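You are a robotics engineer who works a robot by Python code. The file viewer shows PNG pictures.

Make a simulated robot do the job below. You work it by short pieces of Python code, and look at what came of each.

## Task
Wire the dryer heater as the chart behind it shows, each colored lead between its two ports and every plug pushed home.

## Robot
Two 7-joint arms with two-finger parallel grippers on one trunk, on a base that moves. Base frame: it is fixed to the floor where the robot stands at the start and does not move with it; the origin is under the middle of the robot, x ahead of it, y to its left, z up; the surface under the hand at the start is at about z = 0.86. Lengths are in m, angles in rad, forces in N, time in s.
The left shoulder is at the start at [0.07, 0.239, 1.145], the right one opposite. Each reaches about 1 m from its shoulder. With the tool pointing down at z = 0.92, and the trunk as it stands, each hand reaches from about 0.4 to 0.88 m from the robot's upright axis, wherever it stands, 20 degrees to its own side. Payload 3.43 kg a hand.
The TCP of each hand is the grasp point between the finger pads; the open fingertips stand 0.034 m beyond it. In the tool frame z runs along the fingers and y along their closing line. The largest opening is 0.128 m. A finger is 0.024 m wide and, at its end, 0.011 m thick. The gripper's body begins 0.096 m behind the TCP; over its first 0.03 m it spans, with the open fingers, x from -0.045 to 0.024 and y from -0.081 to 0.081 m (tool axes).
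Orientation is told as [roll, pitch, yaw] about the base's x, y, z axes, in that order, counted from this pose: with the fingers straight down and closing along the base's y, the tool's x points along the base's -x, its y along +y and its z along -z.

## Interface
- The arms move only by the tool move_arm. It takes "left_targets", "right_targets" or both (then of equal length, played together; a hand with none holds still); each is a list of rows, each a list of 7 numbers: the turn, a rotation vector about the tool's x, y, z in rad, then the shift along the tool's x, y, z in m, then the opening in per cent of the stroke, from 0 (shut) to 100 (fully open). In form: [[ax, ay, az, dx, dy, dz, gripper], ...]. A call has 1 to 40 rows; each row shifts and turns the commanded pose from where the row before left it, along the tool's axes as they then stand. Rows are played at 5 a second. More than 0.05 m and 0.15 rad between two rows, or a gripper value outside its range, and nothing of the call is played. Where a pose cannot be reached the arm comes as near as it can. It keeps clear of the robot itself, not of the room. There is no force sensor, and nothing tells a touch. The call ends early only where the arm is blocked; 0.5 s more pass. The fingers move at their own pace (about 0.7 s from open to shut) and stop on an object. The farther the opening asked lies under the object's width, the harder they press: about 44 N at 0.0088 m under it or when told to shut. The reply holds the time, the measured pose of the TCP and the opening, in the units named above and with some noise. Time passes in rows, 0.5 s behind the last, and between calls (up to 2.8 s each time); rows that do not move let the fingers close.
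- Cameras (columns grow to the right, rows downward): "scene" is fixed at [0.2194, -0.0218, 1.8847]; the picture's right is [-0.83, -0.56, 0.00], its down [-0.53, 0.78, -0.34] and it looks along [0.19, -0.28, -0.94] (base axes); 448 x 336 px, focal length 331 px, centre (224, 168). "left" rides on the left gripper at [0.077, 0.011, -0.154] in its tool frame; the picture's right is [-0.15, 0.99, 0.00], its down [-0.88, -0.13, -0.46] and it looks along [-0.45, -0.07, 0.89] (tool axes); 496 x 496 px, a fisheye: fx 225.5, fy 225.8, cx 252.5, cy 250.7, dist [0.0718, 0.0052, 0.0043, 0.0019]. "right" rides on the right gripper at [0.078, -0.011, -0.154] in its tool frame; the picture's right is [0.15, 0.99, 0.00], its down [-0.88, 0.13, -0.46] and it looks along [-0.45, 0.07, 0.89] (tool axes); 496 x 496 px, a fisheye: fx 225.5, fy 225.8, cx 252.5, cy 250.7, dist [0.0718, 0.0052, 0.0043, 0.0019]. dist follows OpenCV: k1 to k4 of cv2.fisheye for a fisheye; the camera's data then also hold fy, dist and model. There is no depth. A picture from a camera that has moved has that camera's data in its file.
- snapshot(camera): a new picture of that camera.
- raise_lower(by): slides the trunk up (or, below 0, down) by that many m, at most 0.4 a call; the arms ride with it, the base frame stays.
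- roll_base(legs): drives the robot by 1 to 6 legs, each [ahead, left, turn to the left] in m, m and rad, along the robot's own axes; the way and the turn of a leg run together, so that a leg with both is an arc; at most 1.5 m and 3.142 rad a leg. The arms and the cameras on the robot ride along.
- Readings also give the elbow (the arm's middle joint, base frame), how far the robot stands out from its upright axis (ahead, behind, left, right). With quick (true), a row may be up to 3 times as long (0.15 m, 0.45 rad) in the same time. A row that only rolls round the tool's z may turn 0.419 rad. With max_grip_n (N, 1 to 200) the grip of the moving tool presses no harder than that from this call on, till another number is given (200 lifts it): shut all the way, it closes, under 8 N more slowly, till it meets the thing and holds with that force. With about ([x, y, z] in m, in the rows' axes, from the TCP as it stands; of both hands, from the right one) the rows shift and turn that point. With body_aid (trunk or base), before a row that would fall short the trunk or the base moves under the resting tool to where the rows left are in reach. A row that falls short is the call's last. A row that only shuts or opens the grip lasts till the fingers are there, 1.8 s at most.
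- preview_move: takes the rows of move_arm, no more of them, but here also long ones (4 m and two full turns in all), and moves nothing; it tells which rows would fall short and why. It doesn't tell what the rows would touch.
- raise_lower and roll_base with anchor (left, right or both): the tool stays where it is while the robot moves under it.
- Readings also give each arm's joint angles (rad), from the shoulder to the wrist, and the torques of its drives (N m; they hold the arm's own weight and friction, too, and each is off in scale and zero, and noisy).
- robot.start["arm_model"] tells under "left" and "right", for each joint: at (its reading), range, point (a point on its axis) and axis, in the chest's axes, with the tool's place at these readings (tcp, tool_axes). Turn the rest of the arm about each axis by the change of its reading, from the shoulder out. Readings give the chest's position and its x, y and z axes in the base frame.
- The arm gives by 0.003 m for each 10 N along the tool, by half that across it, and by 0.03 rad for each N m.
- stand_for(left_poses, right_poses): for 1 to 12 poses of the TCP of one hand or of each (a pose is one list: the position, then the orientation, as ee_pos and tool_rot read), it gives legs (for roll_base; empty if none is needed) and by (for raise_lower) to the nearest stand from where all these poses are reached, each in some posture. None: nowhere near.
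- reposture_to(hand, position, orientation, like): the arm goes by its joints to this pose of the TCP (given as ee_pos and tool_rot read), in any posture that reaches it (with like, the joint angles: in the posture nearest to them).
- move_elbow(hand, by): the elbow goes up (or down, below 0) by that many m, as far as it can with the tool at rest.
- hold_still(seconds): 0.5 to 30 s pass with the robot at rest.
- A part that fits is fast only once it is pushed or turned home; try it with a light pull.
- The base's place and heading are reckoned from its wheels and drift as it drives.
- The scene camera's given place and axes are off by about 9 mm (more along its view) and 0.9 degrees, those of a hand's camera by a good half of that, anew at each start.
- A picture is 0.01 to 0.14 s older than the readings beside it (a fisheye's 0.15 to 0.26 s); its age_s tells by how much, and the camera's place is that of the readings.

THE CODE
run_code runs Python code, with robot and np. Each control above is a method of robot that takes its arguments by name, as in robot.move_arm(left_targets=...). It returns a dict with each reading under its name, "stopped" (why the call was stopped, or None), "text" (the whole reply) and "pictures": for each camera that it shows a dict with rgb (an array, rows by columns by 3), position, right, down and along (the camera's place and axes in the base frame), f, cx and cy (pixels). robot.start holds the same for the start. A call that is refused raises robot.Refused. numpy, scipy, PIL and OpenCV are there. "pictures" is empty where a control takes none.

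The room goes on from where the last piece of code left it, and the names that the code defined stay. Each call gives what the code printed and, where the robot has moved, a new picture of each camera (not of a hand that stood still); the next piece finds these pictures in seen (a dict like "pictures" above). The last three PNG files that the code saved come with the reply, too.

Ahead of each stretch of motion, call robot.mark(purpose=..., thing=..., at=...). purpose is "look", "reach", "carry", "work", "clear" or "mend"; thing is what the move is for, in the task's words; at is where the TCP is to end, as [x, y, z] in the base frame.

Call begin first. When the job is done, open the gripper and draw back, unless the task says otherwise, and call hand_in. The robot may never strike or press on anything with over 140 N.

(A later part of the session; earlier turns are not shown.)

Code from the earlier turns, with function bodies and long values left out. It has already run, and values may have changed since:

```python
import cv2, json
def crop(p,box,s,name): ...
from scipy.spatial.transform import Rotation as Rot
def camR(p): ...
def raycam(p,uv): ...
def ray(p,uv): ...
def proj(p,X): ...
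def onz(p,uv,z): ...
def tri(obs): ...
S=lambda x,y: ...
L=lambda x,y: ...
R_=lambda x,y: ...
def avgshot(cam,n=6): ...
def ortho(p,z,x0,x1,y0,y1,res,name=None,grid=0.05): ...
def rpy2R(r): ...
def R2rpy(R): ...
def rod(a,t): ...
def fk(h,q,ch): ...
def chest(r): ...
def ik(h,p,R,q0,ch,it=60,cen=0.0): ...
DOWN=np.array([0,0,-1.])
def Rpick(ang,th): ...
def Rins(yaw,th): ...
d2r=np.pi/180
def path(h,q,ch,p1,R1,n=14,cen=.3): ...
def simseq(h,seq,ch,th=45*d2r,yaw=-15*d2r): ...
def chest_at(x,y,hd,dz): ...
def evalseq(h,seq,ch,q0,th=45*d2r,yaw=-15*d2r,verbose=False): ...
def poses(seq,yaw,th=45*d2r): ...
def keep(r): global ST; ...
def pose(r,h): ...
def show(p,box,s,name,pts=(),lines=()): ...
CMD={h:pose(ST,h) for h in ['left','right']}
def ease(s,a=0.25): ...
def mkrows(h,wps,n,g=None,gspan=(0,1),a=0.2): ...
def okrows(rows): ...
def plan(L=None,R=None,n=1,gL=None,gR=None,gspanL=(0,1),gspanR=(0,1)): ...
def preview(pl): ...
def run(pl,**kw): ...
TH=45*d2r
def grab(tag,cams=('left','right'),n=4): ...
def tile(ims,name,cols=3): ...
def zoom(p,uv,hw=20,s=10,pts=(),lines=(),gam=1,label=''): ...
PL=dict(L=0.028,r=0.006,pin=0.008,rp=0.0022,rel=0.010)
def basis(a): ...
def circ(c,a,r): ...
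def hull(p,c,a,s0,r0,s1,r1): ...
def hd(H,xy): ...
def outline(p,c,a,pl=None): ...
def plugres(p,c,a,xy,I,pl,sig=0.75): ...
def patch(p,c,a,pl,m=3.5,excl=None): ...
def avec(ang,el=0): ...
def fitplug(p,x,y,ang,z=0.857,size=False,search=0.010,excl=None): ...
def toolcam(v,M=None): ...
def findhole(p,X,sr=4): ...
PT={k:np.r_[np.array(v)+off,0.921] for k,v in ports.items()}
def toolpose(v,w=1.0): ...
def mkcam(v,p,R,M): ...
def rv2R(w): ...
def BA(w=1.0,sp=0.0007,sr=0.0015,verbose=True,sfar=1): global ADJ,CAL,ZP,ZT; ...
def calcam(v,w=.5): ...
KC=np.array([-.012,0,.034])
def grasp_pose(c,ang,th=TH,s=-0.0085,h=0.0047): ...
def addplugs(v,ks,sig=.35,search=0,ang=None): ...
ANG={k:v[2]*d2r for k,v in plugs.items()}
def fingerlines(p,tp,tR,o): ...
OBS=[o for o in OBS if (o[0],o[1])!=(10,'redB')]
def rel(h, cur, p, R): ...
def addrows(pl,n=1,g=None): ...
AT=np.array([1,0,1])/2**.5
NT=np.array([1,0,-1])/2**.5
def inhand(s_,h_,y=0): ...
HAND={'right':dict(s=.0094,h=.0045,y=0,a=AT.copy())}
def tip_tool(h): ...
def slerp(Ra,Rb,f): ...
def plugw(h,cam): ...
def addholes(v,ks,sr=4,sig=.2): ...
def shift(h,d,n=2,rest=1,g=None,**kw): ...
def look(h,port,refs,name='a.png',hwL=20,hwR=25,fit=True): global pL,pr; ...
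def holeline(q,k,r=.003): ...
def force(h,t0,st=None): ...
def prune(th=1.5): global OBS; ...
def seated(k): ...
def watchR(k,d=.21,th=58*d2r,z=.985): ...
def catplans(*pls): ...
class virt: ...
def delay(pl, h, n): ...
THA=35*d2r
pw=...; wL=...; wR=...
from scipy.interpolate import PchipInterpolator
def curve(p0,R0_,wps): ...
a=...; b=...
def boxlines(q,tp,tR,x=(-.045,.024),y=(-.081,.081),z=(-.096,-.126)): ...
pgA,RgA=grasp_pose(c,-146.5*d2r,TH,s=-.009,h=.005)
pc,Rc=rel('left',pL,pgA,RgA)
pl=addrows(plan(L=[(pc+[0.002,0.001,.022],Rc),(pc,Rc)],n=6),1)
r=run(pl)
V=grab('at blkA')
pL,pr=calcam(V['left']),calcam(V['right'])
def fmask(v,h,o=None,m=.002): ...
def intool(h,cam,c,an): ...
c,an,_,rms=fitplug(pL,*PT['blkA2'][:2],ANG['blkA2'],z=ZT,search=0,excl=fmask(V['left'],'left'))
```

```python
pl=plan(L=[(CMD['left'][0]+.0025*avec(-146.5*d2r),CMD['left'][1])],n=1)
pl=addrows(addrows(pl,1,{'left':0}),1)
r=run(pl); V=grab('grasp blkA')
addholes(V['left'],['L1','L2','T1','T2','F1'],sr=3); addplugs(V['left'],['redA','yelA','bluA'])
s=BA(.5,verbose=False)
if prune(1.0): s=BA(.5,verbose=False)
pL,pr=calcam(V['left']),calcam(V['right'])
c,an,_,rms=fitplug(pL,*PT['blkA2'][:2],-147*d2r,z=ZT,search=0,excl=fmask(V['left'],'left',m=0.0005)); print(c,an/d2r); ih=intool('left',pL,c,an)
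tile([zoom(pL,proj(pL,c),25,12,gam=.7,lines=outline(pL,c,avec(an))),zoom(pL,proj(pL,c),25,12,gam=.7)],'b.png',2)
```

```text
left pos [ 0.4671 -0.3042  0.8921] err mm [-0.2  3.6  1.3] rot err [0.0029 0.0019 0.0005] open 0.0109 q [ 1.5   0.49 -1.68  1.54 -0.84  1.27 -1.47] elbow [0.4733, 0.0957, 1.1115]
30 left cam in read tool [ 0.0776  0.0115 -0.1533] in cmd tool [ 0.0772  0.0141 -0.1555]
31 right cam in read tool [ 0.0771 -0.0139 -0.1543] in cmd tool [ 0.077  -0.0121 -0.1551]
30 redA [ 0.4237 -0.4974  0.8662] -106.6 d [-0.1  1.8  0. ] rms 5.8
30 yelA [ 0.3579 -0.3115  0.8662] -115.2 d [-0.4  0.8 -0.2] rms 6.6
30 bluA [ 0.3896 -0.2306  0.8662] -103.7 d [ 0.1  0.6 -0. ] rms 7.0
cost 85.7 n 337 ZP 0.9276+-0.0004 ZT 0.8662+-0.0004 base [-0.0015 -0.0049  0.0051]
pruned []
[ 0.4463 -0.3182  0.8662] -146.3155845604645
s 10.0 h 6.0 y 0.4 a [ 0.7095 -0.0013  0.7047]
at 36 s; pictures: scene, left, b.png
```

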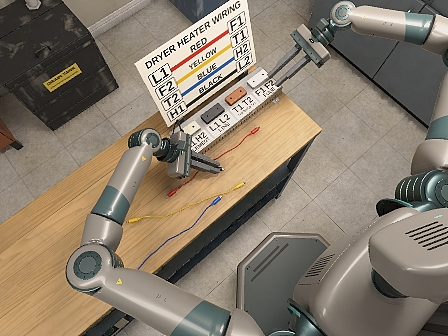

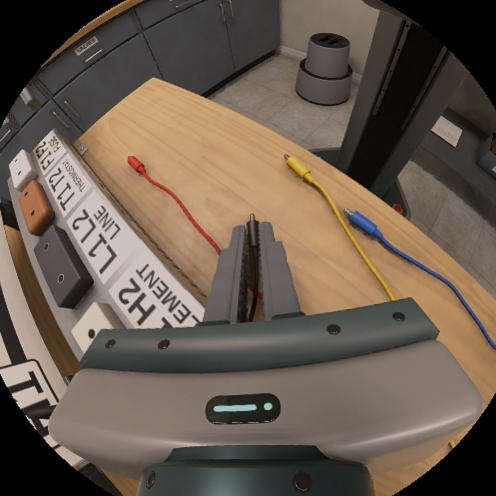

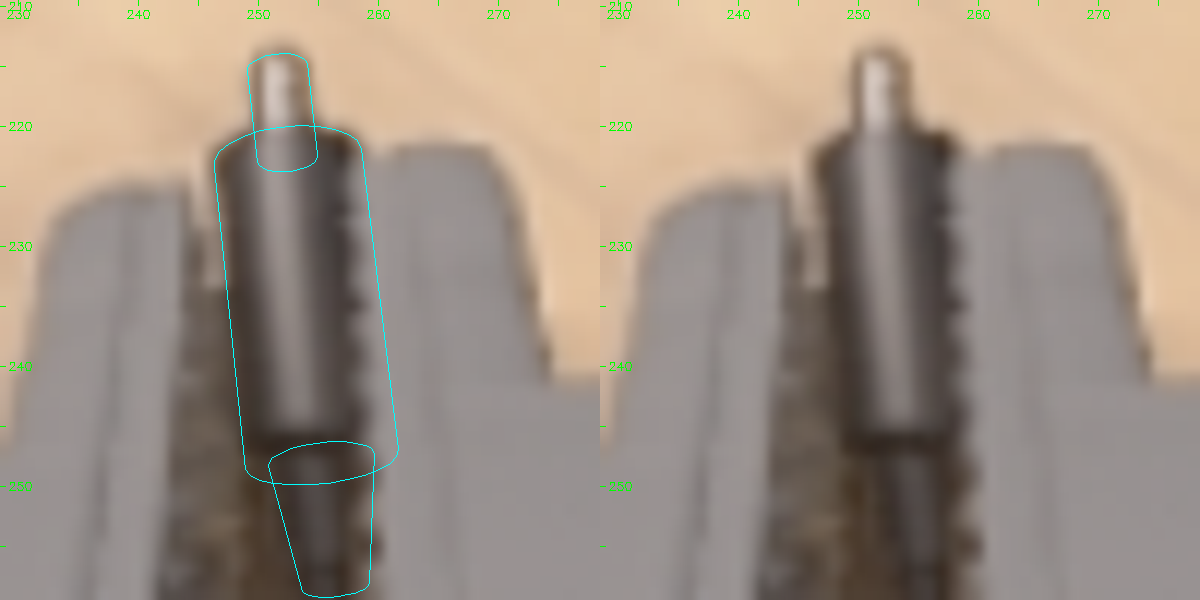

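```python
HAND['left']=dict(s=.0098,h=.0056,y=.0002,a=AT.copy())
def carry(h,k,yaw,vias,hz=.012,n=14):
    Ri=Rins(yaw*d2r,TH); ph=PT[k]+[0,0,hz]-Ri@tip_tool(h); p0,Ra=CMD[h]
    w=[((p0 if m=='p0' else ph if m=='ph' else 0)+np.array(d),slerp(Ra,Ri,f)) for m,d,f in vias]+[(ph,Ri)]
    return w,ph
wL,ph=carry('left','L2',-25,[('p0',[0.003,0,.06],.08),('abs',[.495,-.35,1.11],.5),('ph',[0,.015,.07],.88)])
pl=addrows(plan(L=wL,n=16),1); r=preview(pl)
for P_,R__ in list(zip(pl['left'][1],pl['left'][2]))[::2]: print(P_,'z',R__[:,2],'rear',-R__@AT,'wrist',P_-.24*R__[:,2])
```

```text
18 rows: every row is in reach
[ 0.4673 -0.3078  0.8908] z [-0.5864 -0.3934 -0.7081] rear [0.8332 0.5529 0.0014] wrist [ 0.608  -0.2134  1.0608]
[ 0.4684 -0.3078  0.9176] z [-0.5585 -0.3759 -0.7394] rear [0.8458 0.5315 0.0473] wrist [ 0.6024 -0.2176  1.0951]
[ 0.4733 -0.3096  0.9873] z [-0.4445 -0.3193 -0.8369] rear [0.8662 0.4524 0.2123] wrist [ 0.58   -0.233   1.1882]
[ 0.4813 -0.3222  1.0591] z [-0.2698 -0.262  -0.9266] rear [0.8377 0.3482 0.4207] wrist [ 0.546  -0.2593  1.2814]
[ 0.4913 -0.3424  1.1059] z [-0.0582 -0.2228 -0.9731] rear [0.7408 0.2395 0.6275] wrist [ 0.5052 -0.2889  1.3395]
[ 0.5054 -0.3722  1.1051] z [ 0.1665 -0.2102 -0.9634] rear [0.5787 0.1411 0.8032] wrist [ 0.4654 -0.3218  1.3363]
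[ 0.523  -0.4167  1.0823] z [ 0.3771 -0.2258 -0.8983] rear [0.3706 0.0646 0.9265] wrist [ 0.4325 -0.3625  1.2979]
[ 0.529  -0.4484  1.0409] z [ 0.558  -0.2667 -0.7858] rear [0.1352 0.015  0.9907] wrist [ 0.395  -0.3844  1.2295]
[ 0.529  -0.4572  0.9917] z [ 0.6325 -0.2951 -0.7161] rear [0.0147 0.0012 0.9999] wrist [ 0.3772 -0.3864  1.1636]
at 36 s; pictures: scene
```

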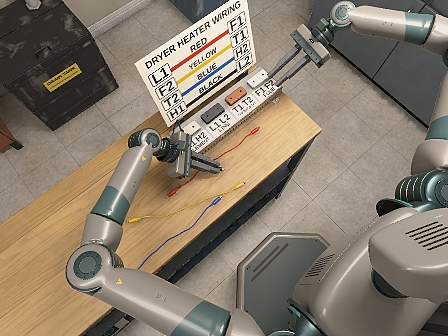

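```python
robot.mark(purpose='carry',thing='black lead, second plug to port L2',at=[float(v) for v in ph-[0,0,.02]])
r=run(pl); V=grab('hover L2')
def refine(V,holes={},plugs_={},sr=3):
    ims=[]
    for h,ks in holes.items(): ims+=addholes(V[h],ks,sr=sr)
    for h,ks in plugs_.items(): addplugs(V[h],ks)
    BA(.5,verbose=False)
    if prune(1.0): BA(.5,verbose=False)
    return ims
def view(V,h,k,name='b.png',hw=(16,20),dz=.008,seat=False):
    o='left' if h=='right' else 'right'; a,b=calcam(V[h]),calcam(V[o]); cw,aw=plugw(h,a)
    d=(cw+aw*(PL['L']/2+PL['pin'])-PT[k])*1000; print('tip-port mm',d,'axis',aw)
    if seat: cw,aw=seated(k),DOWN
    tile([zoom(q,proj(q,PT[k]+[0,0,dz]),w,260/w,gam=.7,lines=(outline(q,cw,aw)+holeline(q,k)) if ov else []) for ov in (0,1) for q,w in ((b,hw[0]),(a,hw[1]))],name,2)
    return d/1000
d=view(V,'left','L2')
```

```text
left pos [ 0.527  -0.4557  0.9869] err mm [-2.   2.4  1.5] rot err [0.0002 0.0004 0.0013] open 0.0109 q [ 1.92  0.07 -1.92  1.89 -2.17  1.23 -1.33] elbow [0.4505, -0.0786, 1.2831]
32 left cam in read tool [ 0.0793  0.0102 -0.1531] in cmd tool [ 0.0801  0.0114 -0.1562]
33 right cam in read tool [ 0.0774 -0.0144 -0.154 ] in cmd tool [ 0.0773 -0.0123 -0.155 ]
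tip-port mm [-2.7874  2.1022 13.0828] axis [-0.0001  0.0001 -1.    ]
at 40 s; pictures: scene, left, b.png
```

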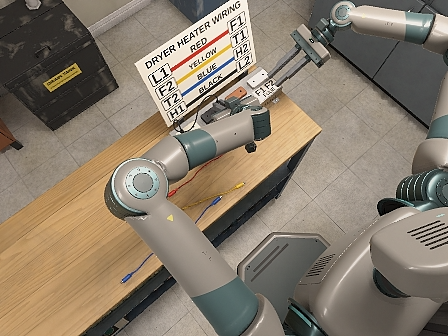

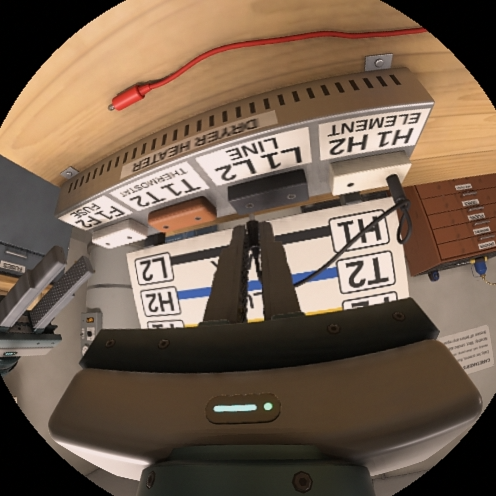

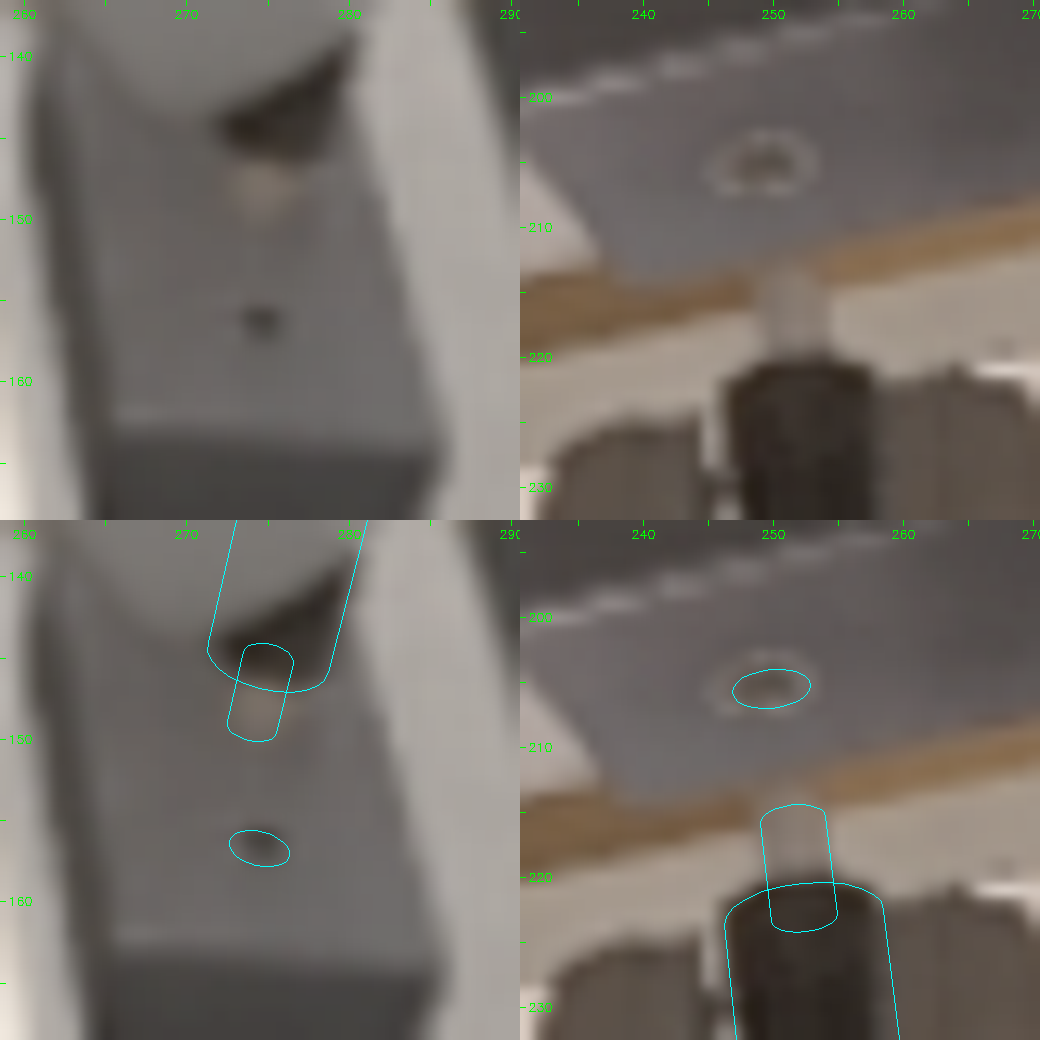

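```python
OBS+= [[V['left']['i'],'L2',np.array([249.2,205.1]),.25],[V['right']['i'],'L2',np.array([274.5,156.3]),.25]]
refine(V,{'left':['H2','T1','T2'],'right':['T1','T2','H2']},{'left':['redA'],'right':['redA','yelA']})
def stereo(V,h,own,oth):
    o='left' if h=='right' else 'right'; a,b=calcam(V[h]),calcam(V[o]); X,e=tri([(a,own),(b,oth)]); tt=a['tR'].T@(X-a['tp'])
    print('tip',X,e*1e3,'s %.1f h %.1f y %.1f'%(((tt-KC)@AT-.0205)*1e3,(tt-KC)@NT*1e3,tt[1]*1e3)); return X,((tt-KC)@AT-.0205,(tt-KC)@NT,tt[1])
X,ih=stereo(V,'left',(251.5,214.7),(274.6,149.3)); print((X-PT['L2'])*1e3)
HAND['left'].update(s=ih[0],h=ih[1],y=ih[2])
d=PT['L2']+[0,0,.002]-X
r=shift('left',d,n=3); V=grab('near L2')
refine(V,{'left':['H2','T1','T2'],'right':['T1','T2','H2']},{'left':['redA'],'right':['redA','yelA']})
d=view(V,'left','L2',dz=.004,hw=(13,16))
```

```text
32 redA [ 0.4235 -0.4999  0.8662] -106.5 d [-0.2 -0.8  0.1] rms 7.6
33 redA [ 0.4243 -0.4986  0.8662] -107.1 d [0.6 0.5 0.1] rms 5.3
33 yelA [ 0.3591 -0.3116  0.8662] -113.0 d [ 0.9  0.6 -0.2] rms 4.7
cost 98.1 n 359 ZP 0.9276+-0.0003 ZT 0.8661+-0.0004 base [-0.0016 -0.005   0.0052]
pruned []
tip [ 0.552  -0.4669  0.9393] [0.0982 0.0982] s 11.5 h 4.2 y 0.2
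[-1.5704  2.4053 11.81  ]
left pos [ 0.5285 -0.4577  0.976 ] err mm [-2.   2.8  0.4] rot err [-0.0011  0.001  -0.0001] open 0.0109 q [ 1.91  0.06 -1.95  1.88 -2.18  1.21 -1.31] elbow [0.449, -0.0798, 1.2748]
34 left cam in read tool [ 0.0787  0.0105 -0.1539] in cmd tool [ 0.0805  0.0123 -0.1564]
35 right cam in read tool [ 0.0773 -0.0144 -0.1541] in cmd tool [ 0.0771 -0.0123 -0.1551]
34 redA [ 0.4235 -0.4991  0.8661] -106.5 d [-0.3  0.3  0.1] rms 8.2
35 redA [ 0.4239 -0.4992  0.8661] -106.8 d [0.1 0.2 0.1] rms 5.2
35 yelA [ 0.3586 -0.3122  0.8661] -113.1 d [ 0.3  0.2 -0.2] rms 4.8
cost 151.8 n 377 ZP 0.9275+-0.0003 ZT 0.8659+-0.0004 base [-0.0019 -0.0051  0.0052]
pruned [(35, 'H2')]
cost 103.7 n 375 ZP 0.9275+-0.0003 ZT 0.8660+-0.0004 base [-0.0017 -0.0051  0.0053]
tip-port mm [-0.232   1.1036  3.0053] axis [ 0.0001 -0.0014 -1.    ]
at 41 s; pictures: scene, left, b.png
```

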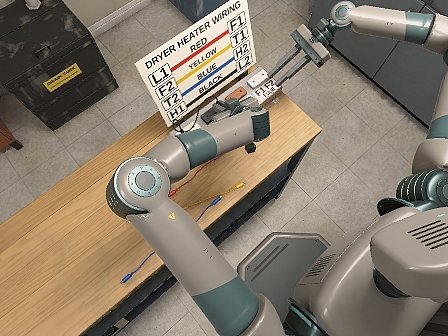

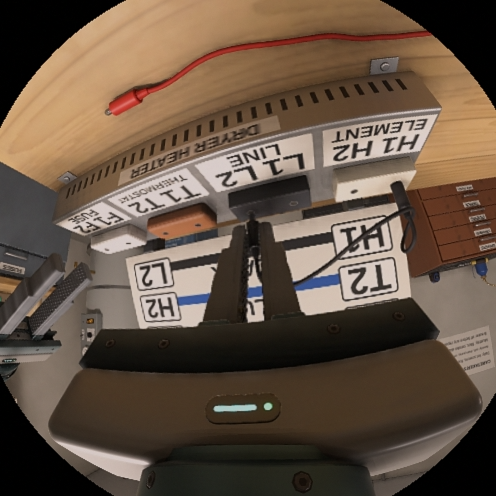

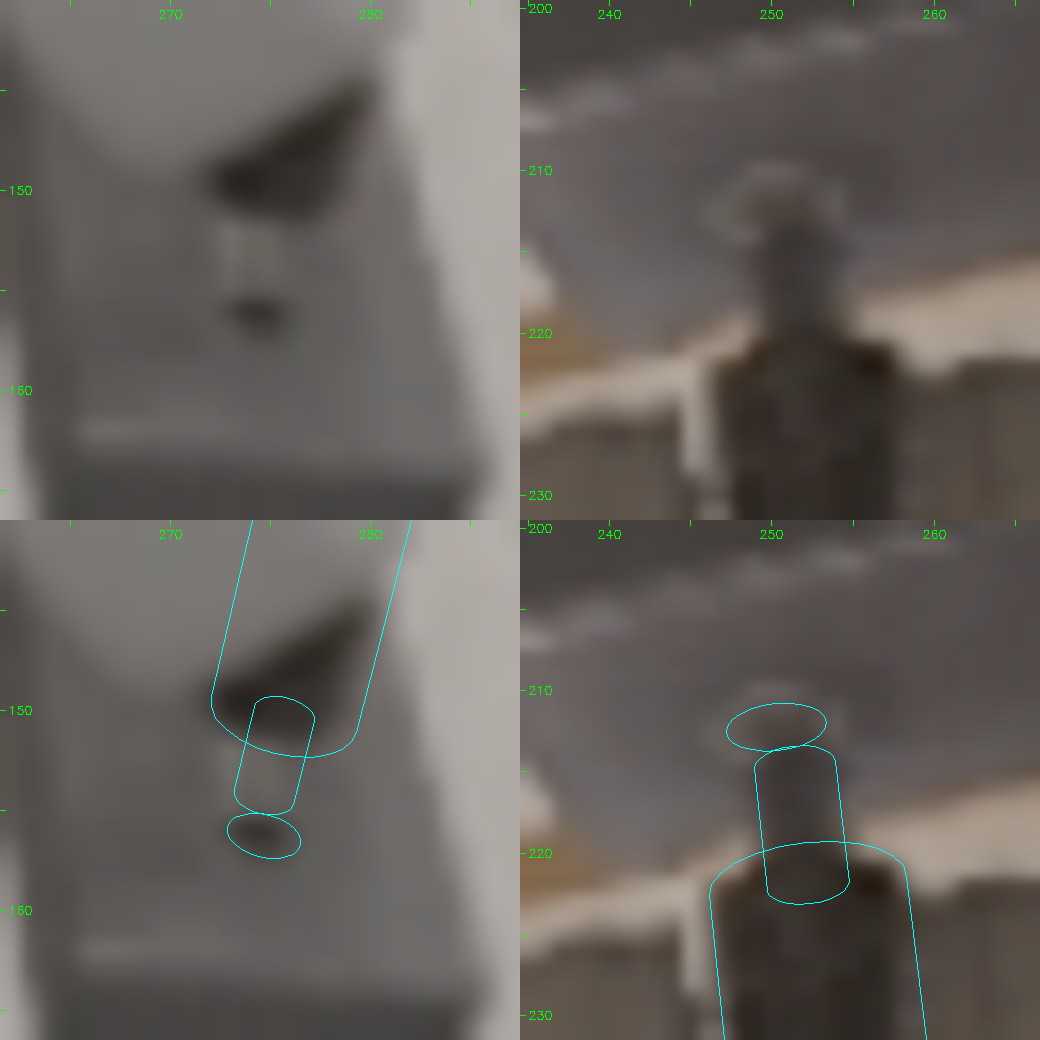

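```python
PL['pin']=.009; HAND['left'].update(s=.0102,h=.0048)
def push(h,lat,dz,n=5):
    p0,Ra=CMD[h]; lat=np.array([lat[0],lat[1],0.])
    with virt() as vv:
        a=vv.add(plan(**{h[0].upper():[(p0+lat+[0,0,-.0015],Ra)]},n=1))
        b=vv.add(plan(**{h[0].upper():[(p0+lat+[0,0,-dz],Ra)]},n=n))
    return run(addrows(catplans(a,b),1))
robot.mark(purpose='work',thing='black lead, push plug into L2',at=[float(v) for v in CMD['left'][0]-[0,0,.012]])
t0=np.array(ST['left_joint torques'])
r=push('left',[.0008,-.0013],.017); V=grab('push L2'); print('force',force('left',t0))
refine(V,{'left':['H2','T1','T2'],'right':['T1','T2']},{'left':['redA'],'right':['redA','yelA']})
d=view(V,'left','L2',dz=.008,hw=(16,20),seat=True)
```

```text
left pos [ 0.529  -0.4581  0.9648] err mm [-2.3  3.7  6.2] rot err [-0.0045 -0.0129  0.0018] open 0.0109 q [ 1.89  0.05 -1.96  1.88 -2.22  1.22 -1.29] elbow [0.4525, -0.0855, 1.2662]
36 left cam in read tool [ 0.0769  0.0107 -0.1547] in cmd tool [ 0.0773  0.0127 -0.1607]
37 right cam in read tool [ 0.0785 -0.0139 -0.1556] in cmd tool [ 0.0784 -0.0133 -0.1558]
force (array([  1.3683,  -2.9199, -13.0265]), array([-7.46, -2.97, -4.11,  1.59,  1.68, -1.1 ,  0.1 ]))
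36 redA [ 0.4242 -0.5007  0.866 ] -106.6 d [ 0.3 -1.2  0.1] rms 8.2
37 redA [ 0.4238 -0.4984  0.866 ] -106.9 d [-0.   1.1  0.1] rms 4.8
37 yelA [ 0.3584 -0.3119  0.866 ] -112.7 d [ 0.   0.5 -0.2] rms 4.6
cost 365.2 n 391 ZP 0.9276+-0.0003 ZT 0.8662+-0.0003 base [-0.0016 -0.005   0.0053]
pruned [(36, 'H2'), (36, 'redA')]
cost 105.1 n 387 ZP 0.9276+-0.0003 ZT 0.8661+-0.0003 base [-0.0017 -0.0051  0.0053]
tip-port mm [ 0.9588 -0.2438 -8.8452] axis [ 0.0137 -0.0046 -0.9999]
at 43 s; pictures: scene, left, b.png
```

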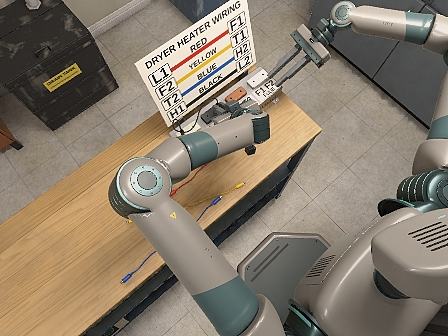

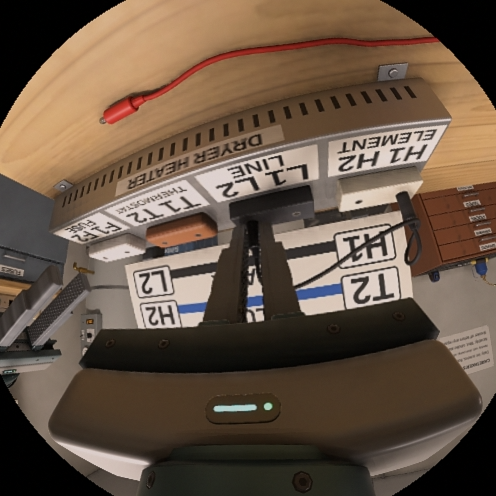

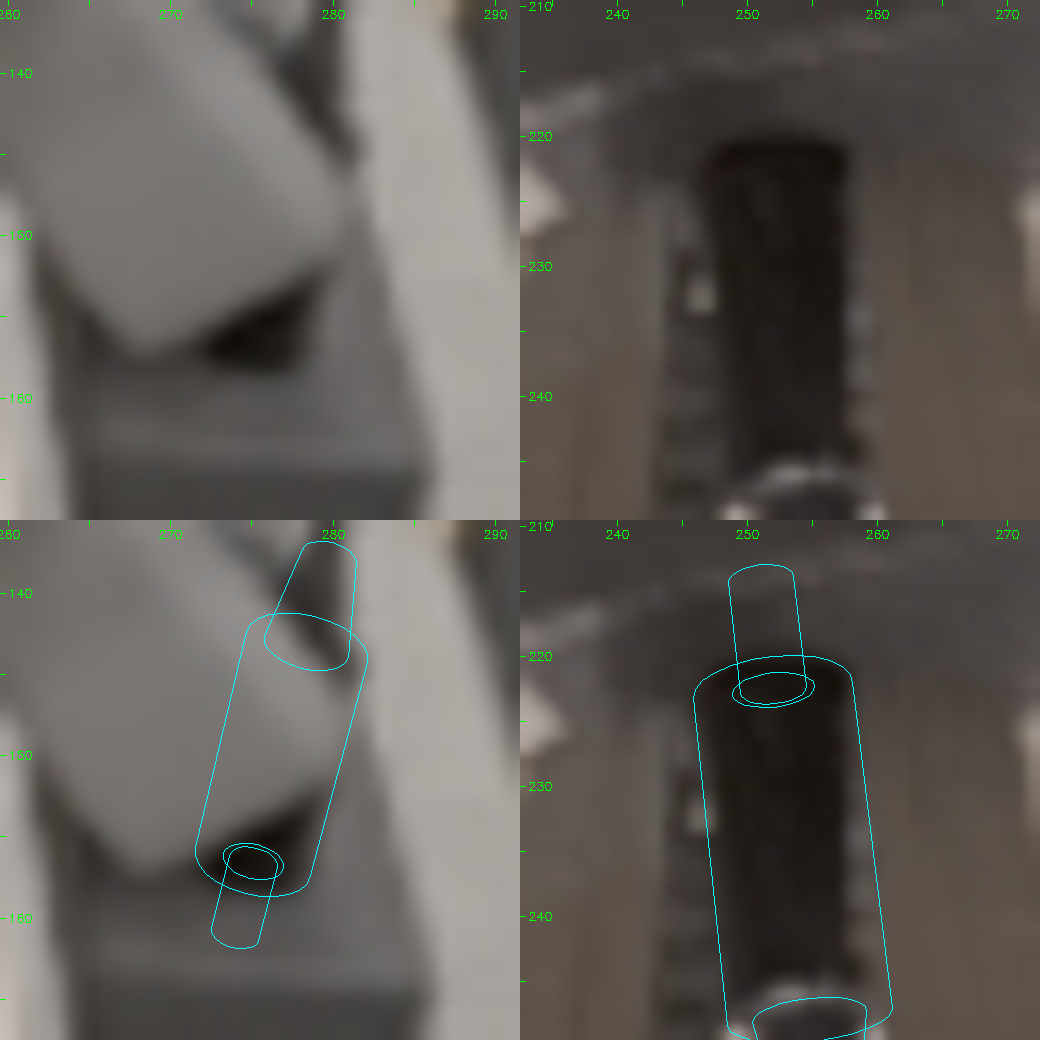

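```python
def presspull(h,dn,up):
    p0,Ra=CMD[h]; K=h[0].upper()
    with virt() as vv:
        ps=[]
        if dn: ps.append(vv.add(addrows(plan(**{K:[(p0-[0,0,dn],Ra)]},n=1),1)))
        ps.append(vv.add(plan(**{K:[(p0+[0,0,up-dn],Ra)]},n=3)))
    return run(addrows(catplans(*ps),1))
r=presspull('left',.0025,.011); V=grab('pull L2'); print('force',force('left',t0))
refine(V,{'left':['H2','T1','T2'],'right':['T1','T2']},{'left':['redA'],'right':['redA','yelA']},sr=2)
d=view(V,'left','L2',dz=.008,hw=(16,20),seat=True)
```

```text
left pos [ 0.5306 -0.4588  0.9661] err mm [-0.7  3.  -1. ] rot err [ 0.0055  0.0034 -0.0001] open 0.0109 q [ 1.9   0.05 -1.96  1.87 -2.19  1.21 -1.31] elbow [0.449, -0.085, 1.2714]
38 left cam in read tool [ 0.0782  0.011  -0.1544] in cmd tool [ 0.0794  0.0133 -0.1555]
39 right cam in read tool [ 0.0794 -0.0135 -0.1542] in cmd tool [ 0.0782 -0.0125 -0.1549]
force (array([ 0.0984, -2.0695,  3.7155]), array([ 2.93,  0.08,  2.08, -0.99, -0.91, -0.32,  0.01]))
38 redA [ 0.4245 -0.5006  0.8661] -106.6 d [ 0.7 -1.2  0. ] rms 7.9
39 redA [ 0.4237 -0.4988  0.8661] -107.0 d [-0.1  0.6  0. ] rms 5.3
39 yelA [ 0.3586 -0.3121  0.8661] -113.0 d [ 0.3  0.3 -0.2] rms 4.8
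cost 109.1 n 403 ZP 0.9277+-0.0003 ZT 0.8663+-0.0003 base [-0.0016 -0.0051  0.0053]
pruned []
tip-port mm [ 1.0386  0.0003 -8.7875] axis [-0.0025  0.0038 -1.    ]
at 44 s; pictures: scene, b.png
```

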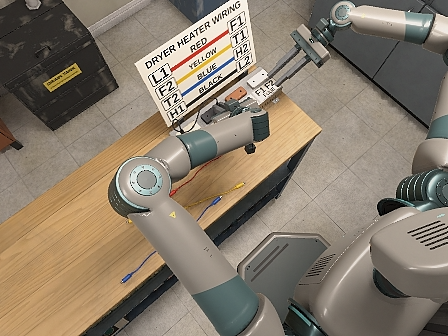

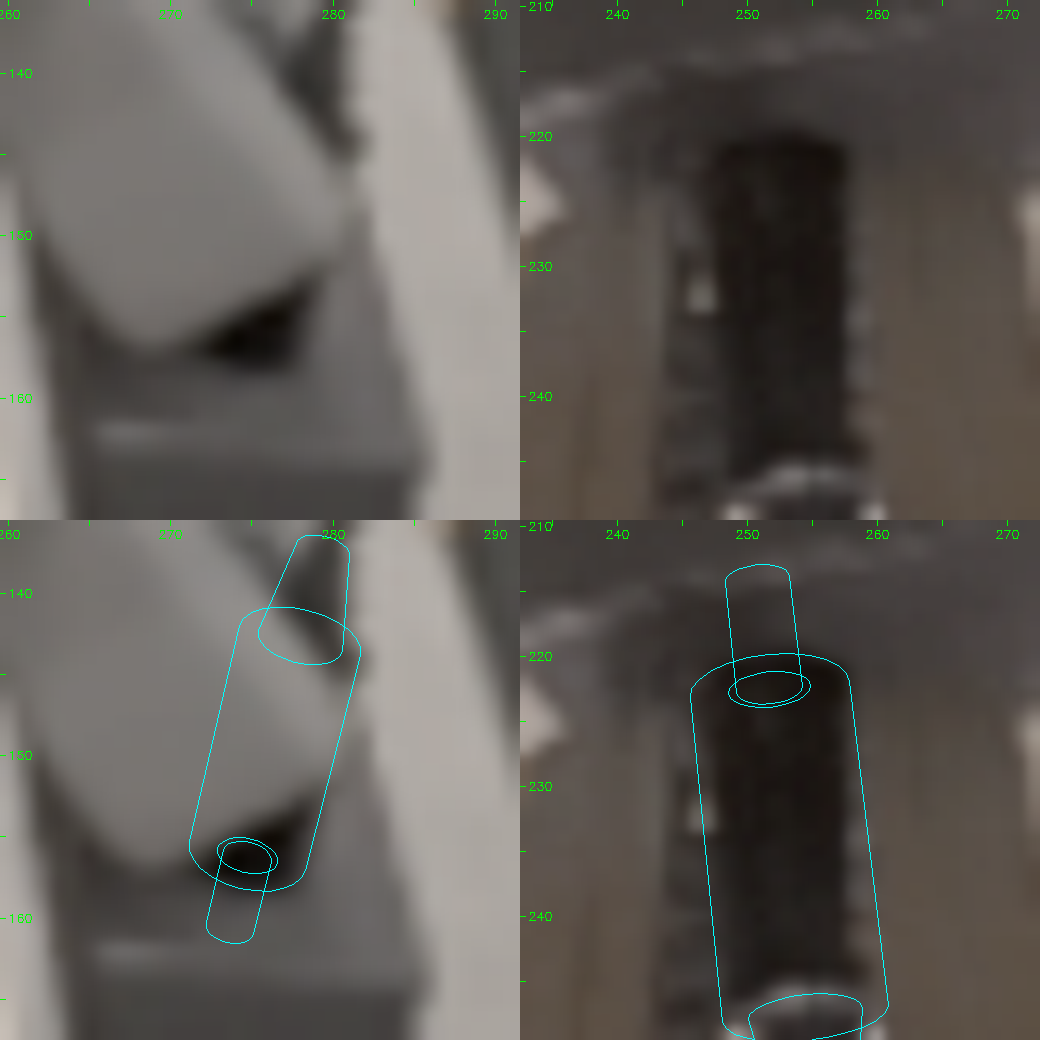

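```python
ANG['redA']=-106.7*d2r; ANG['redB']=75*d2r
def release(h,dz=.003,g=21):
    p0,Ra=CMD[h]; K=h[0].upper()
    return addrows(plan(**{K:[(p0-[0,0,dz],Ra)],'g'+K:g},n=1),1)
pg,Rg=grasp_pose(PT['redA'],ANG['redA'],TH,s=-.009,h=.005)
with virt() as vv:
    a=vv.add(release('left',.002)); p0,Ra=CMD['left']
    b=vv.add(plan(L=[(p0-.04*Ra[:,2],slerp(Ra,Rg,.05)),(np.array([.455,-.455,.985]),slerp(Ra,Rg,.6)),(pg+[0,0,.026]-.006*avec(ANG['redA']),Rg)],n=12))
pl=addrows(catplans(a,b),1); r=preview(pl)
if 'every row' in r['text']:
    robot.mark(purpose='reach',thing='red lead, first plug',at=[float(v) for v in pg])
    r=run(pl); V=grab('pre redA')
    refine(V,{'left':['T1','T2','F1','F2'],'right':['T1','T2']},{'left':['redA','yelA'],'right':['yelA']},sr=3)
    pL,pr=calcam(V['left']),calcam(V['right'])
    c,an,_,rms=fitplug(pL,*PT['redA'][:2],ANG['redA'],z=ZT,search=0,excl=fmask(V['left'],'left')); print(c,an/d2r); intool('left',pL,c,an)
    tile([zoom(pL,proj(pL,c),30,10,lines=outline(pL,c,avec(an))),zoom(pr,proj(pr,PT['L2']+[0,0,.02]),30,10,gam=.7,lines=outline(pr,seated('L2'),DOWN)+holeline(pr,'L1'))],'b.png',2)
```

```text
22 rows: every row is in reach
left pos [ 0.4308 -0.4659  0.921 ] err mm [-1.8  4.3  1.2] rot err [ 0.0008  0.0012 -0.0017] open 0.0267 q [ 1.42  0.34 -1.52  1.8  -1.52  0.83 -0.27] elbow [0.4769, 0.0335, 1.083]
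40 left cam in read tool [ 0.0776  0.0122 -0.1515] in cmd tool [ 0.0759  0.0148 -0.1549]
41 right cam in read tool [ 0.0793 -0.0136 -0.1544] in cmd tool [ 0.0782 -0.0128 -0.1552]
40 redA [ 0.4226 -0.4989  0.8663] -105.6 d [-1.2  0.6  0. ] rms 5.2
40 yelA [ 0.3553 -0.3075  0.8663] -116.7 d [-3.1  4.9 -0.1] rms 0.3
41 yelA [ 0.3591 -0.3126  0.8663] -113.8 d [ 0.8 -0.1 -0.1] rms 5.2
cost 128.4 n 421 ZP 0.9277+-0.0003 ZT 0.8666+-0.0003 base [-0.0013 -0.005   0.0051]
pruned [(40, 'yelA')]
cost 111.1 n 419 ZP 0.9277+-0.0003 ZT 0.8663+-0.0003 base [-0.0016 -0.005   0.0052]
[ 0.4234 -0.4994  0.8663] -105.58046496267204
s 18.3 h -21.4 y -2.5 a [ 0.7081 -0.0212  0.7058]
at 49 s; pictures: scene, left, b.png
```

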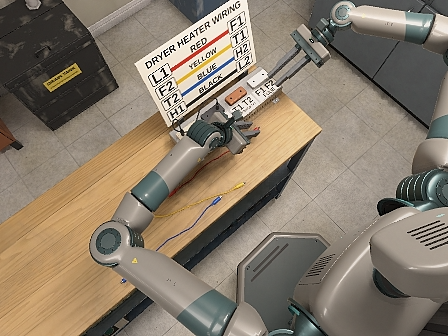

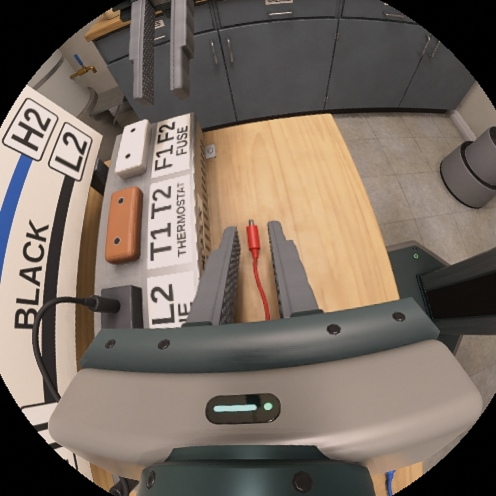

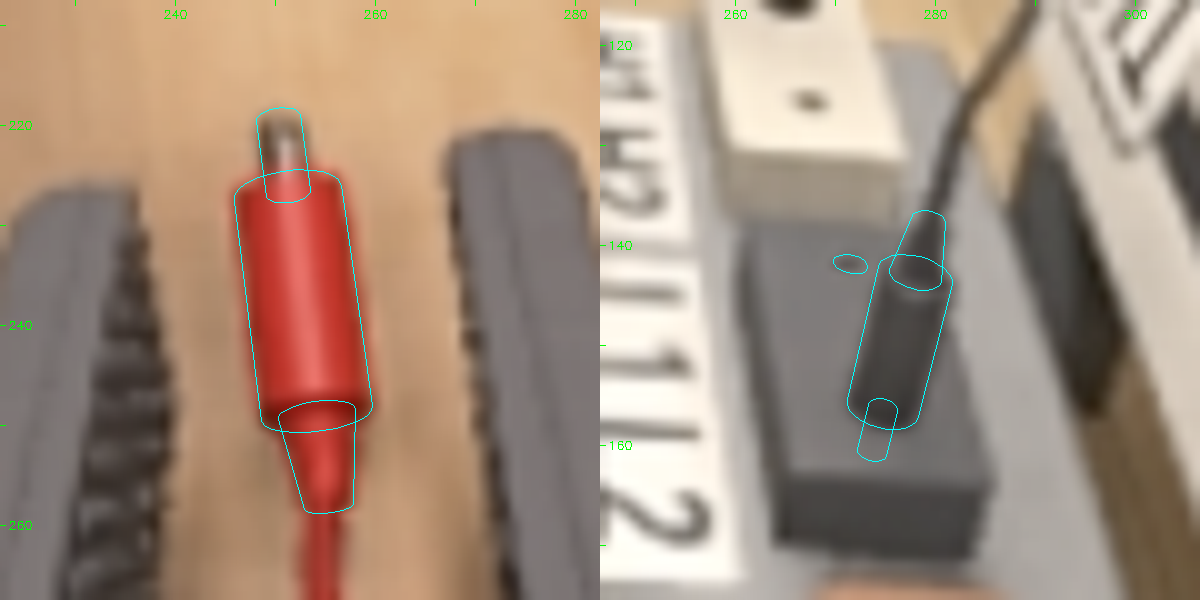

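```python
PL['pin']=.0085
CMD['left']=(CMD['left'][0]+[-.0015,.003,.001],CMD['left'][1])
def grasp(h,cam,c,an,s=-.0088,hh=.005,th=TH):
    pg,Rg=grasp_pose(c,an,th,s=s,h=hh); pc,Rc=rel(h,cam,pg,Rg)
    pl=plan(**{h[0].upper():[(pc,Rc)]},n=4); pl=addrows(addrows(addrows(pl,1),1,{h:0}),1)
    return run(pl)
r=grasp('left',pL,c,an); V=grab('grasp redA')
refine(V,{'left':['T1','T2','F1','F2']},{},sr=3)
def held(V,h,c,an):
    p=calcam(V[h]); an0=np.arctan2(*(p['tR']@AT)[[1,0]])
    c,an,_,rms=fitplug(p,c[0],c[1],an0,z=ZT,search=0,excl=fmask(V[h],h,m=0.0005)); print(c,an/d2r); ih=intool(h,p,c,an)
    tile([zoom(p,proj(p,c),25,12,gam=.7,lines=outline(p,c,avec(an))),zoom(p,proj(p,c),25,12,gam=.7)],'b.png',2)
    HAND[h]=dict(s=ih[0],h=ih[1],y=ih[2],a=AT.copy())
held(V,'left',c,an)
```

```text
left pos [ 0.4297 -0.4769  0.8928] err mm [-0.5 -0.1 -1.5] rot err [ 0.0035  0.0017 -0.0022] open 0.0107 q [ 1.38  0.32 -1.55  1.78 -1.59  0.8  -0.24] elbow [0.4738, 0.0233, 1.07]
42 left cam in read tool [ 0.0777  0.0116 -0.1538] in cmd tool [ 0.0773  0.0115 -0.1524]
43 right cam in read tool [ 0.0792 -0.0138 -0.1545] in cmd tool [ 0.0783 -0.0129 -0.1551]
cost 113.4 n 427 ZP 0.9277+-0.0003 ZT 0.8664+-0.0003 base [-0.0016 -0.005   0.0051]
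pruned []
[ 0.4233 -0.4999  0.8664] -104.70965909579976
s 9.7 h 5.6 y 0.4 a [ 0.7082 -0.0157  0.7059]
at 51 s; pictures: scene, left, b.png
```

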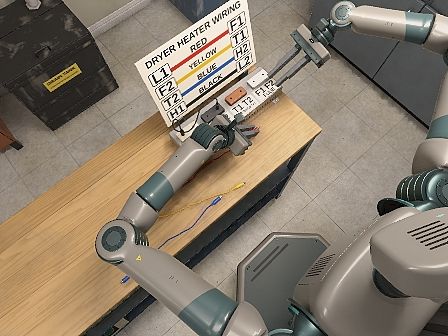

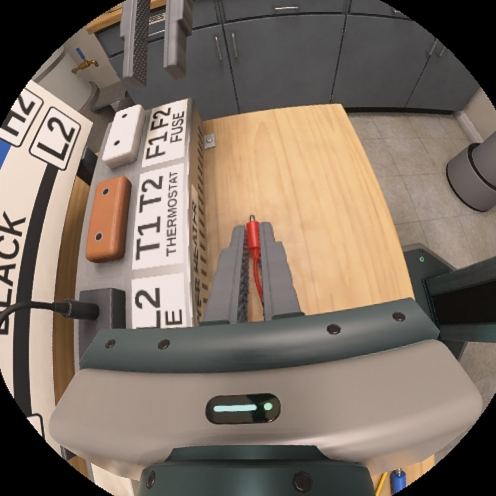

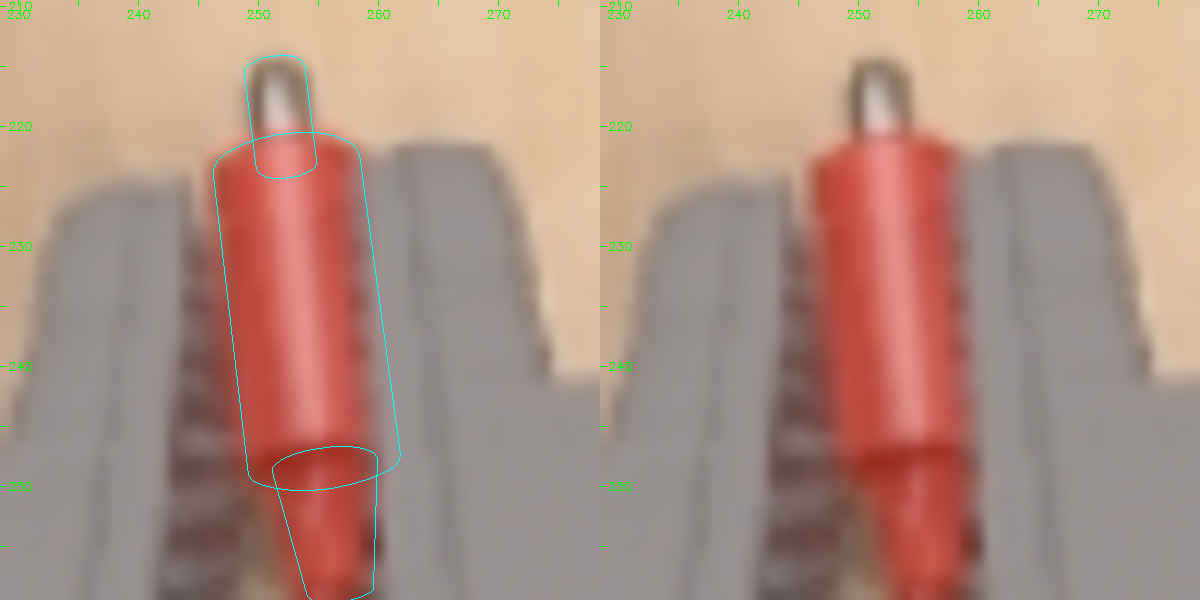

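```python
HAND['left'].update(s=.0099,h=.005,y=.0002)
wL,ph=carry('left','L1',-20,[('p0',[0.002,0.008,.05],.1),('abs',[.47,-.435,1.01],.6),('ph',[-.012,0,.025],.93)])
pl=addrows(plan(L=wL,n=14),1); r=preview(pl)
if 'every row' in r['text']:
    robot.mark(purpose='carry',thing='red lead, plug to port L1',at=[float(v) for v in ph-[0,0,.02]])
    r=run(pl); V=grab('hover L1')
    refine(V,{'left':['H2','T1','T2'],'right':['T1','T2','F1']},{'right':['yelA']},sr=3)
    d=view(V,'left','L1')
```

```text
20 rows: every row is in reach
left pos [ 0.5376 -0.4196  0.9873] err mm [-0.4 -0.3  1.1] rot err [ 0.0012  0.0032 -0.0069] open 0.0107 q [ 1.93  0.12 -1.94  1.94 -2.17  1.28 -1.27] elbow [0.4533, -0.0557, 1.2837]
44 left cam in read tool [ 0.0797  0.0111 -0.1529] in cmd tool [ 0.0786  0.0119 -0.1541]
45 right cam in read tool [ 0.0791 -0.0138 -0.1544] in cmd tool [ 0.0783 -0.0129 -0.155 ]
45 yelA [ 0.3578 -0.3122  0.8664] -113.2 d [-0.4  0.2 -0.2] rms 4.7
cost 114.7 n 441 ZP 0.9277+-0.0002 ZT 0.8664+-0.0003 base [-0.0016 -0.0049  0.005 ]
pruned []
tip-port mm [-0.8817 -0.0296 12.9445] axis [-0.0024 -0.0005 -1.    ]
at 55 s; pictures: scene, left, b.png
```

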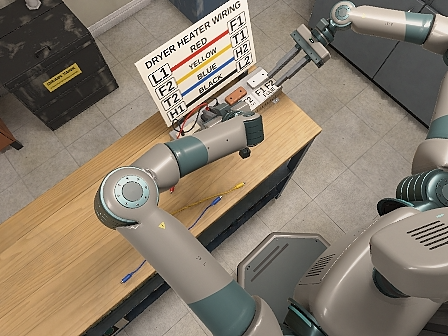

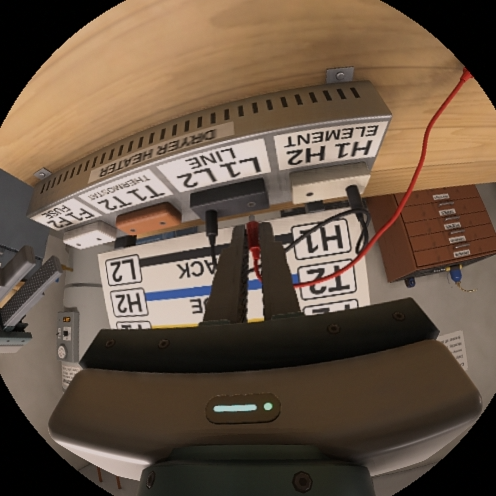

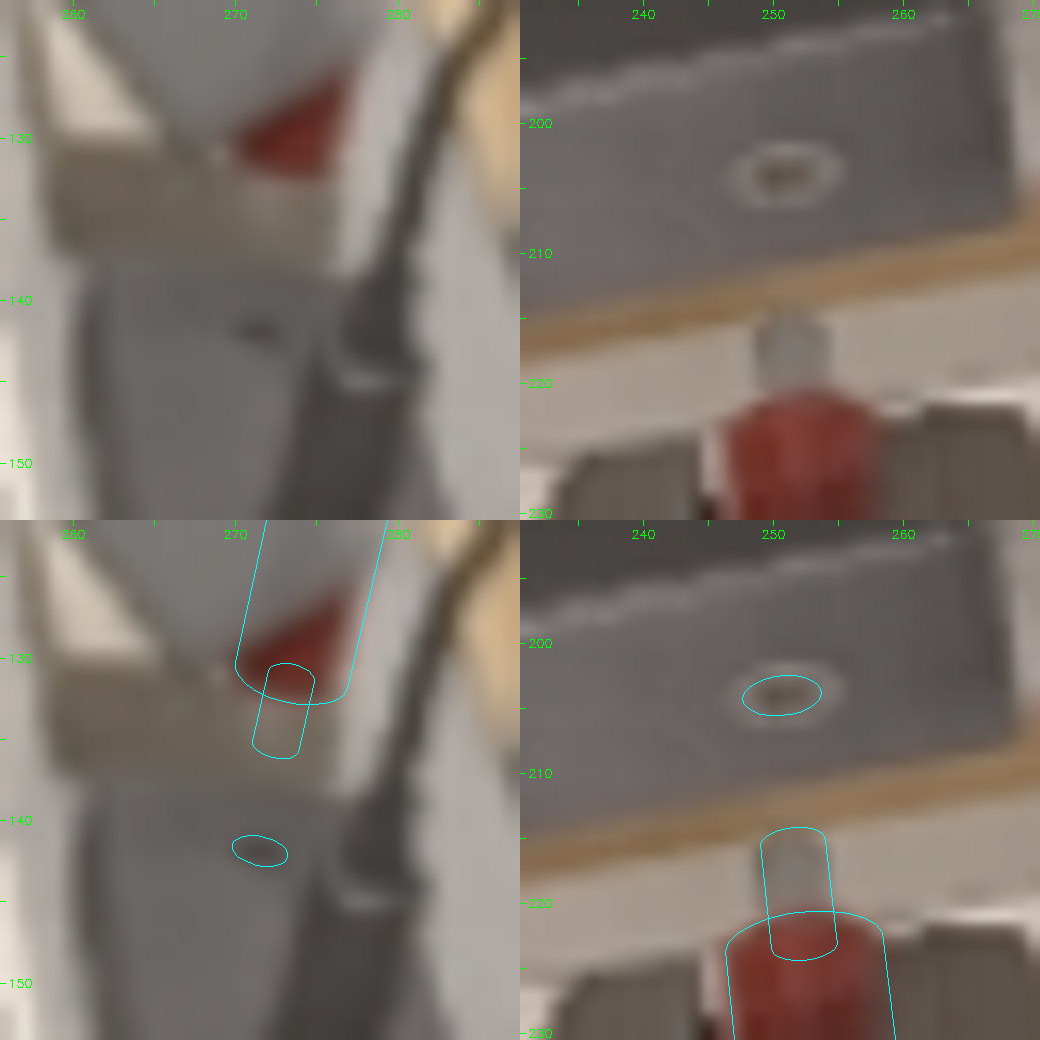

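```python
HAND['left'].update(y=0.0,h=.0052)
OBS+= [[V['left']['i'],'L1',np.array([251.2,203.9]),.2],[V['right']['i'],'L1',np.array([271.3,141.9]),.25]]
r=shift('left',[.0013,.0006,-.0105],n=3); V=grab('near L1')
refine(V,{'left':['H2','T1','T2'],'right':['T1','T2','F1']},{'right':['yelA']},sr=3)
d=view(V,'left','L1',dz=.004,hw=(13,16))
```

```text
left pos [ 0.5404 -0.4182  0.9754] err mm [ 1.1  0.5 -0.3] rot err [-0.0012  0.0009 -0.0043] open 0.0107 q [ 1.91  0.12 -1.95  1.94 -2.19  1.27 -1.26] elbow [0.4556, -0.0545, 1.2732]
46 left cam in read tool [ 0.078   0.0097 -0.154 ] in cmd tool [ 0.0775  0.0113 -0.1531]
47 right cam in read tool [ 0.0791 -0.0138 -0.1544] in cmd tool [ 0.0782 -0.0128 -0.155 ]
47 yelA [ 0.358  -0.3126  0.8664] -113.2 d [-0.2 -0.2 -0.2] rms 4.9
cost 121.1 n 459 ZP 0.9277+-0.0002 ZT 0.8664+-0.0003 base [-0.0015 -0.005   0.0051]
pruned []
tip-port mm [0.2418 0.9378 2.5005] axis [-0.0017 -0.0006 -1.    ]
at 56 s; pictures: scene, left, b.png
```

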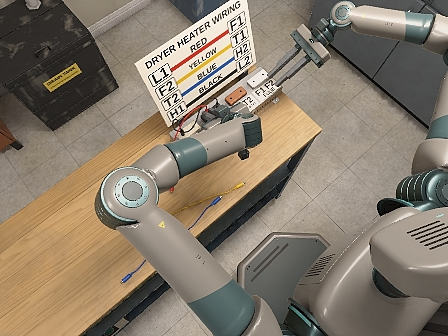

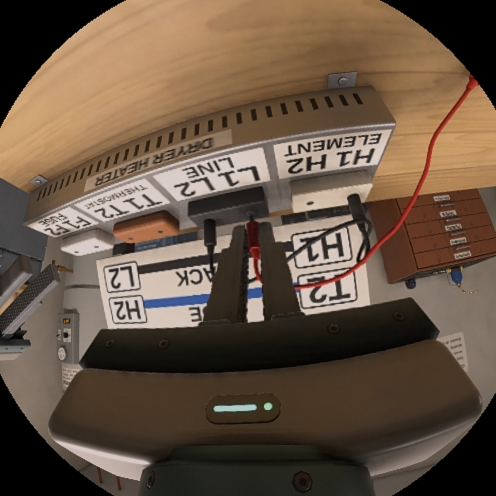

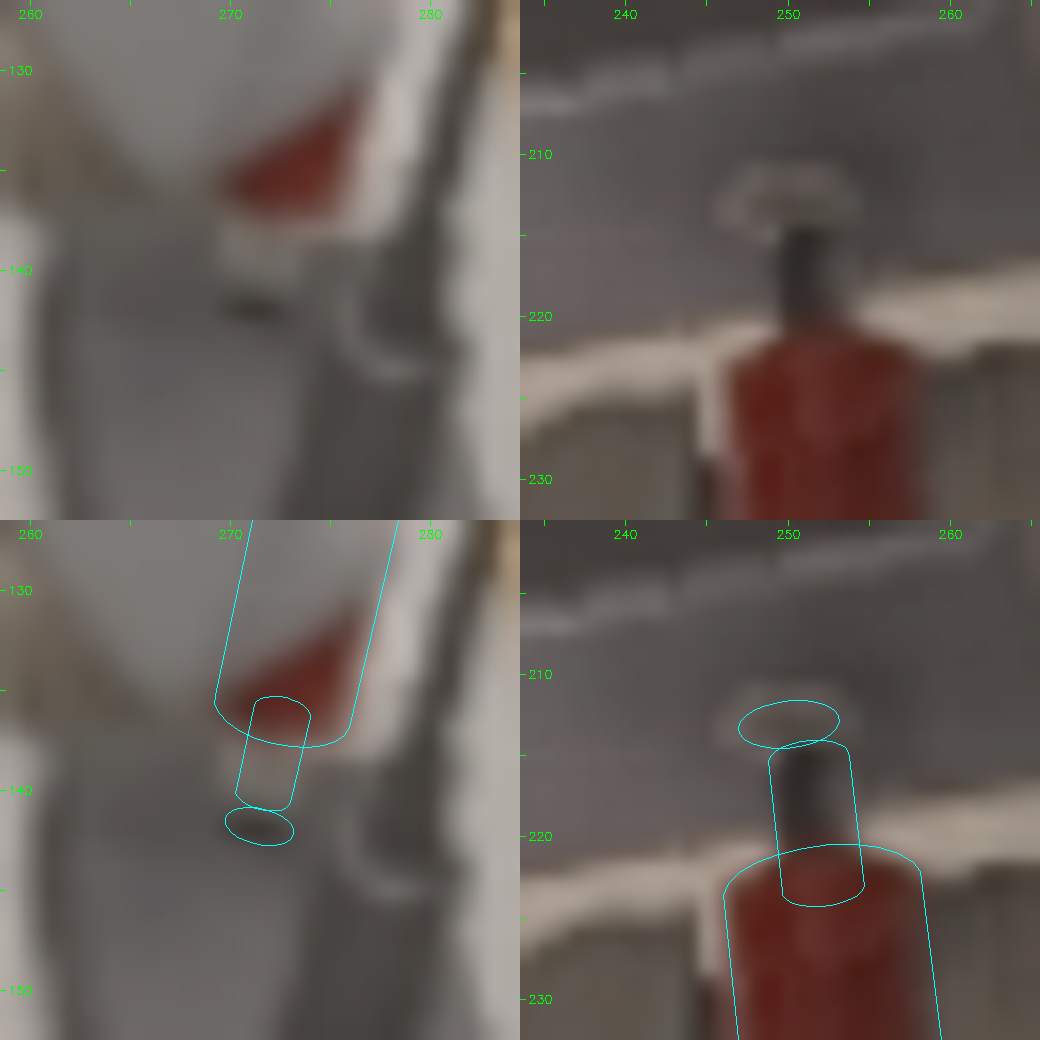

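```python
robot.mark(purpose='work',thing='red lead, push plug into L1',at=[float(v) for v in CMD['left'][0]-[0,0,.011]])
t0=np.array(ST['left_joint torques'])
r=push('left',[-.0003,-.001],.0185); V=grab('push L1'); print('force',force('left',t0))
refine(V,{'left':['H2','T1','T2'],'right':['T1','T2','F1']},{'right':['yelA']},sr=3)
d=view(V,'left','L1',dz=.008,hw=(16,20),seat=True)
```

```text
left pos [ 0.5392 -0.4191  0.9648] err mm [0.2 0.6 7.6] rot err [-0.0054 -0.0147 -0.0019] open 0.0108 q [ 1.89  0.11 -1.96  1.94 -2.23  1.28 -1.24] elbow [0.4572, -0.0609, 1.2677]
48 left cam in read tool [ 0.0783  0.0109 -0.1533] in cmd tool [ 0.0753  0.0118 -0.1574]
49 right cam in read tool [ 0.0774 -0.012  -0.1548] in cmd tool [ 0.077  -0.0125 -0.1555]
force (array([  0.9867,  -1.7547, -14.4815]), array([-8.75, -1.79, -5.12,  2.48,  2.1 , -1.14,  0.08]))
49 yelA [ 0.358  -0.315   0.8664] -113.2 d [-0.3 -2.7 -0.1] rms 4.3
cost 123.0 n 473 ZP 0.9277+-0.0002 ZT 0.8664+-0.0003 base [-0.0015 -0.005   0.0052]
pruned []
tip-port mm [ 0.7961 -0.3368 -9.0957] axis [ 0.0161 -0.0058 -0.9999]
at 58 s; pictures: scene, left, b.png
```

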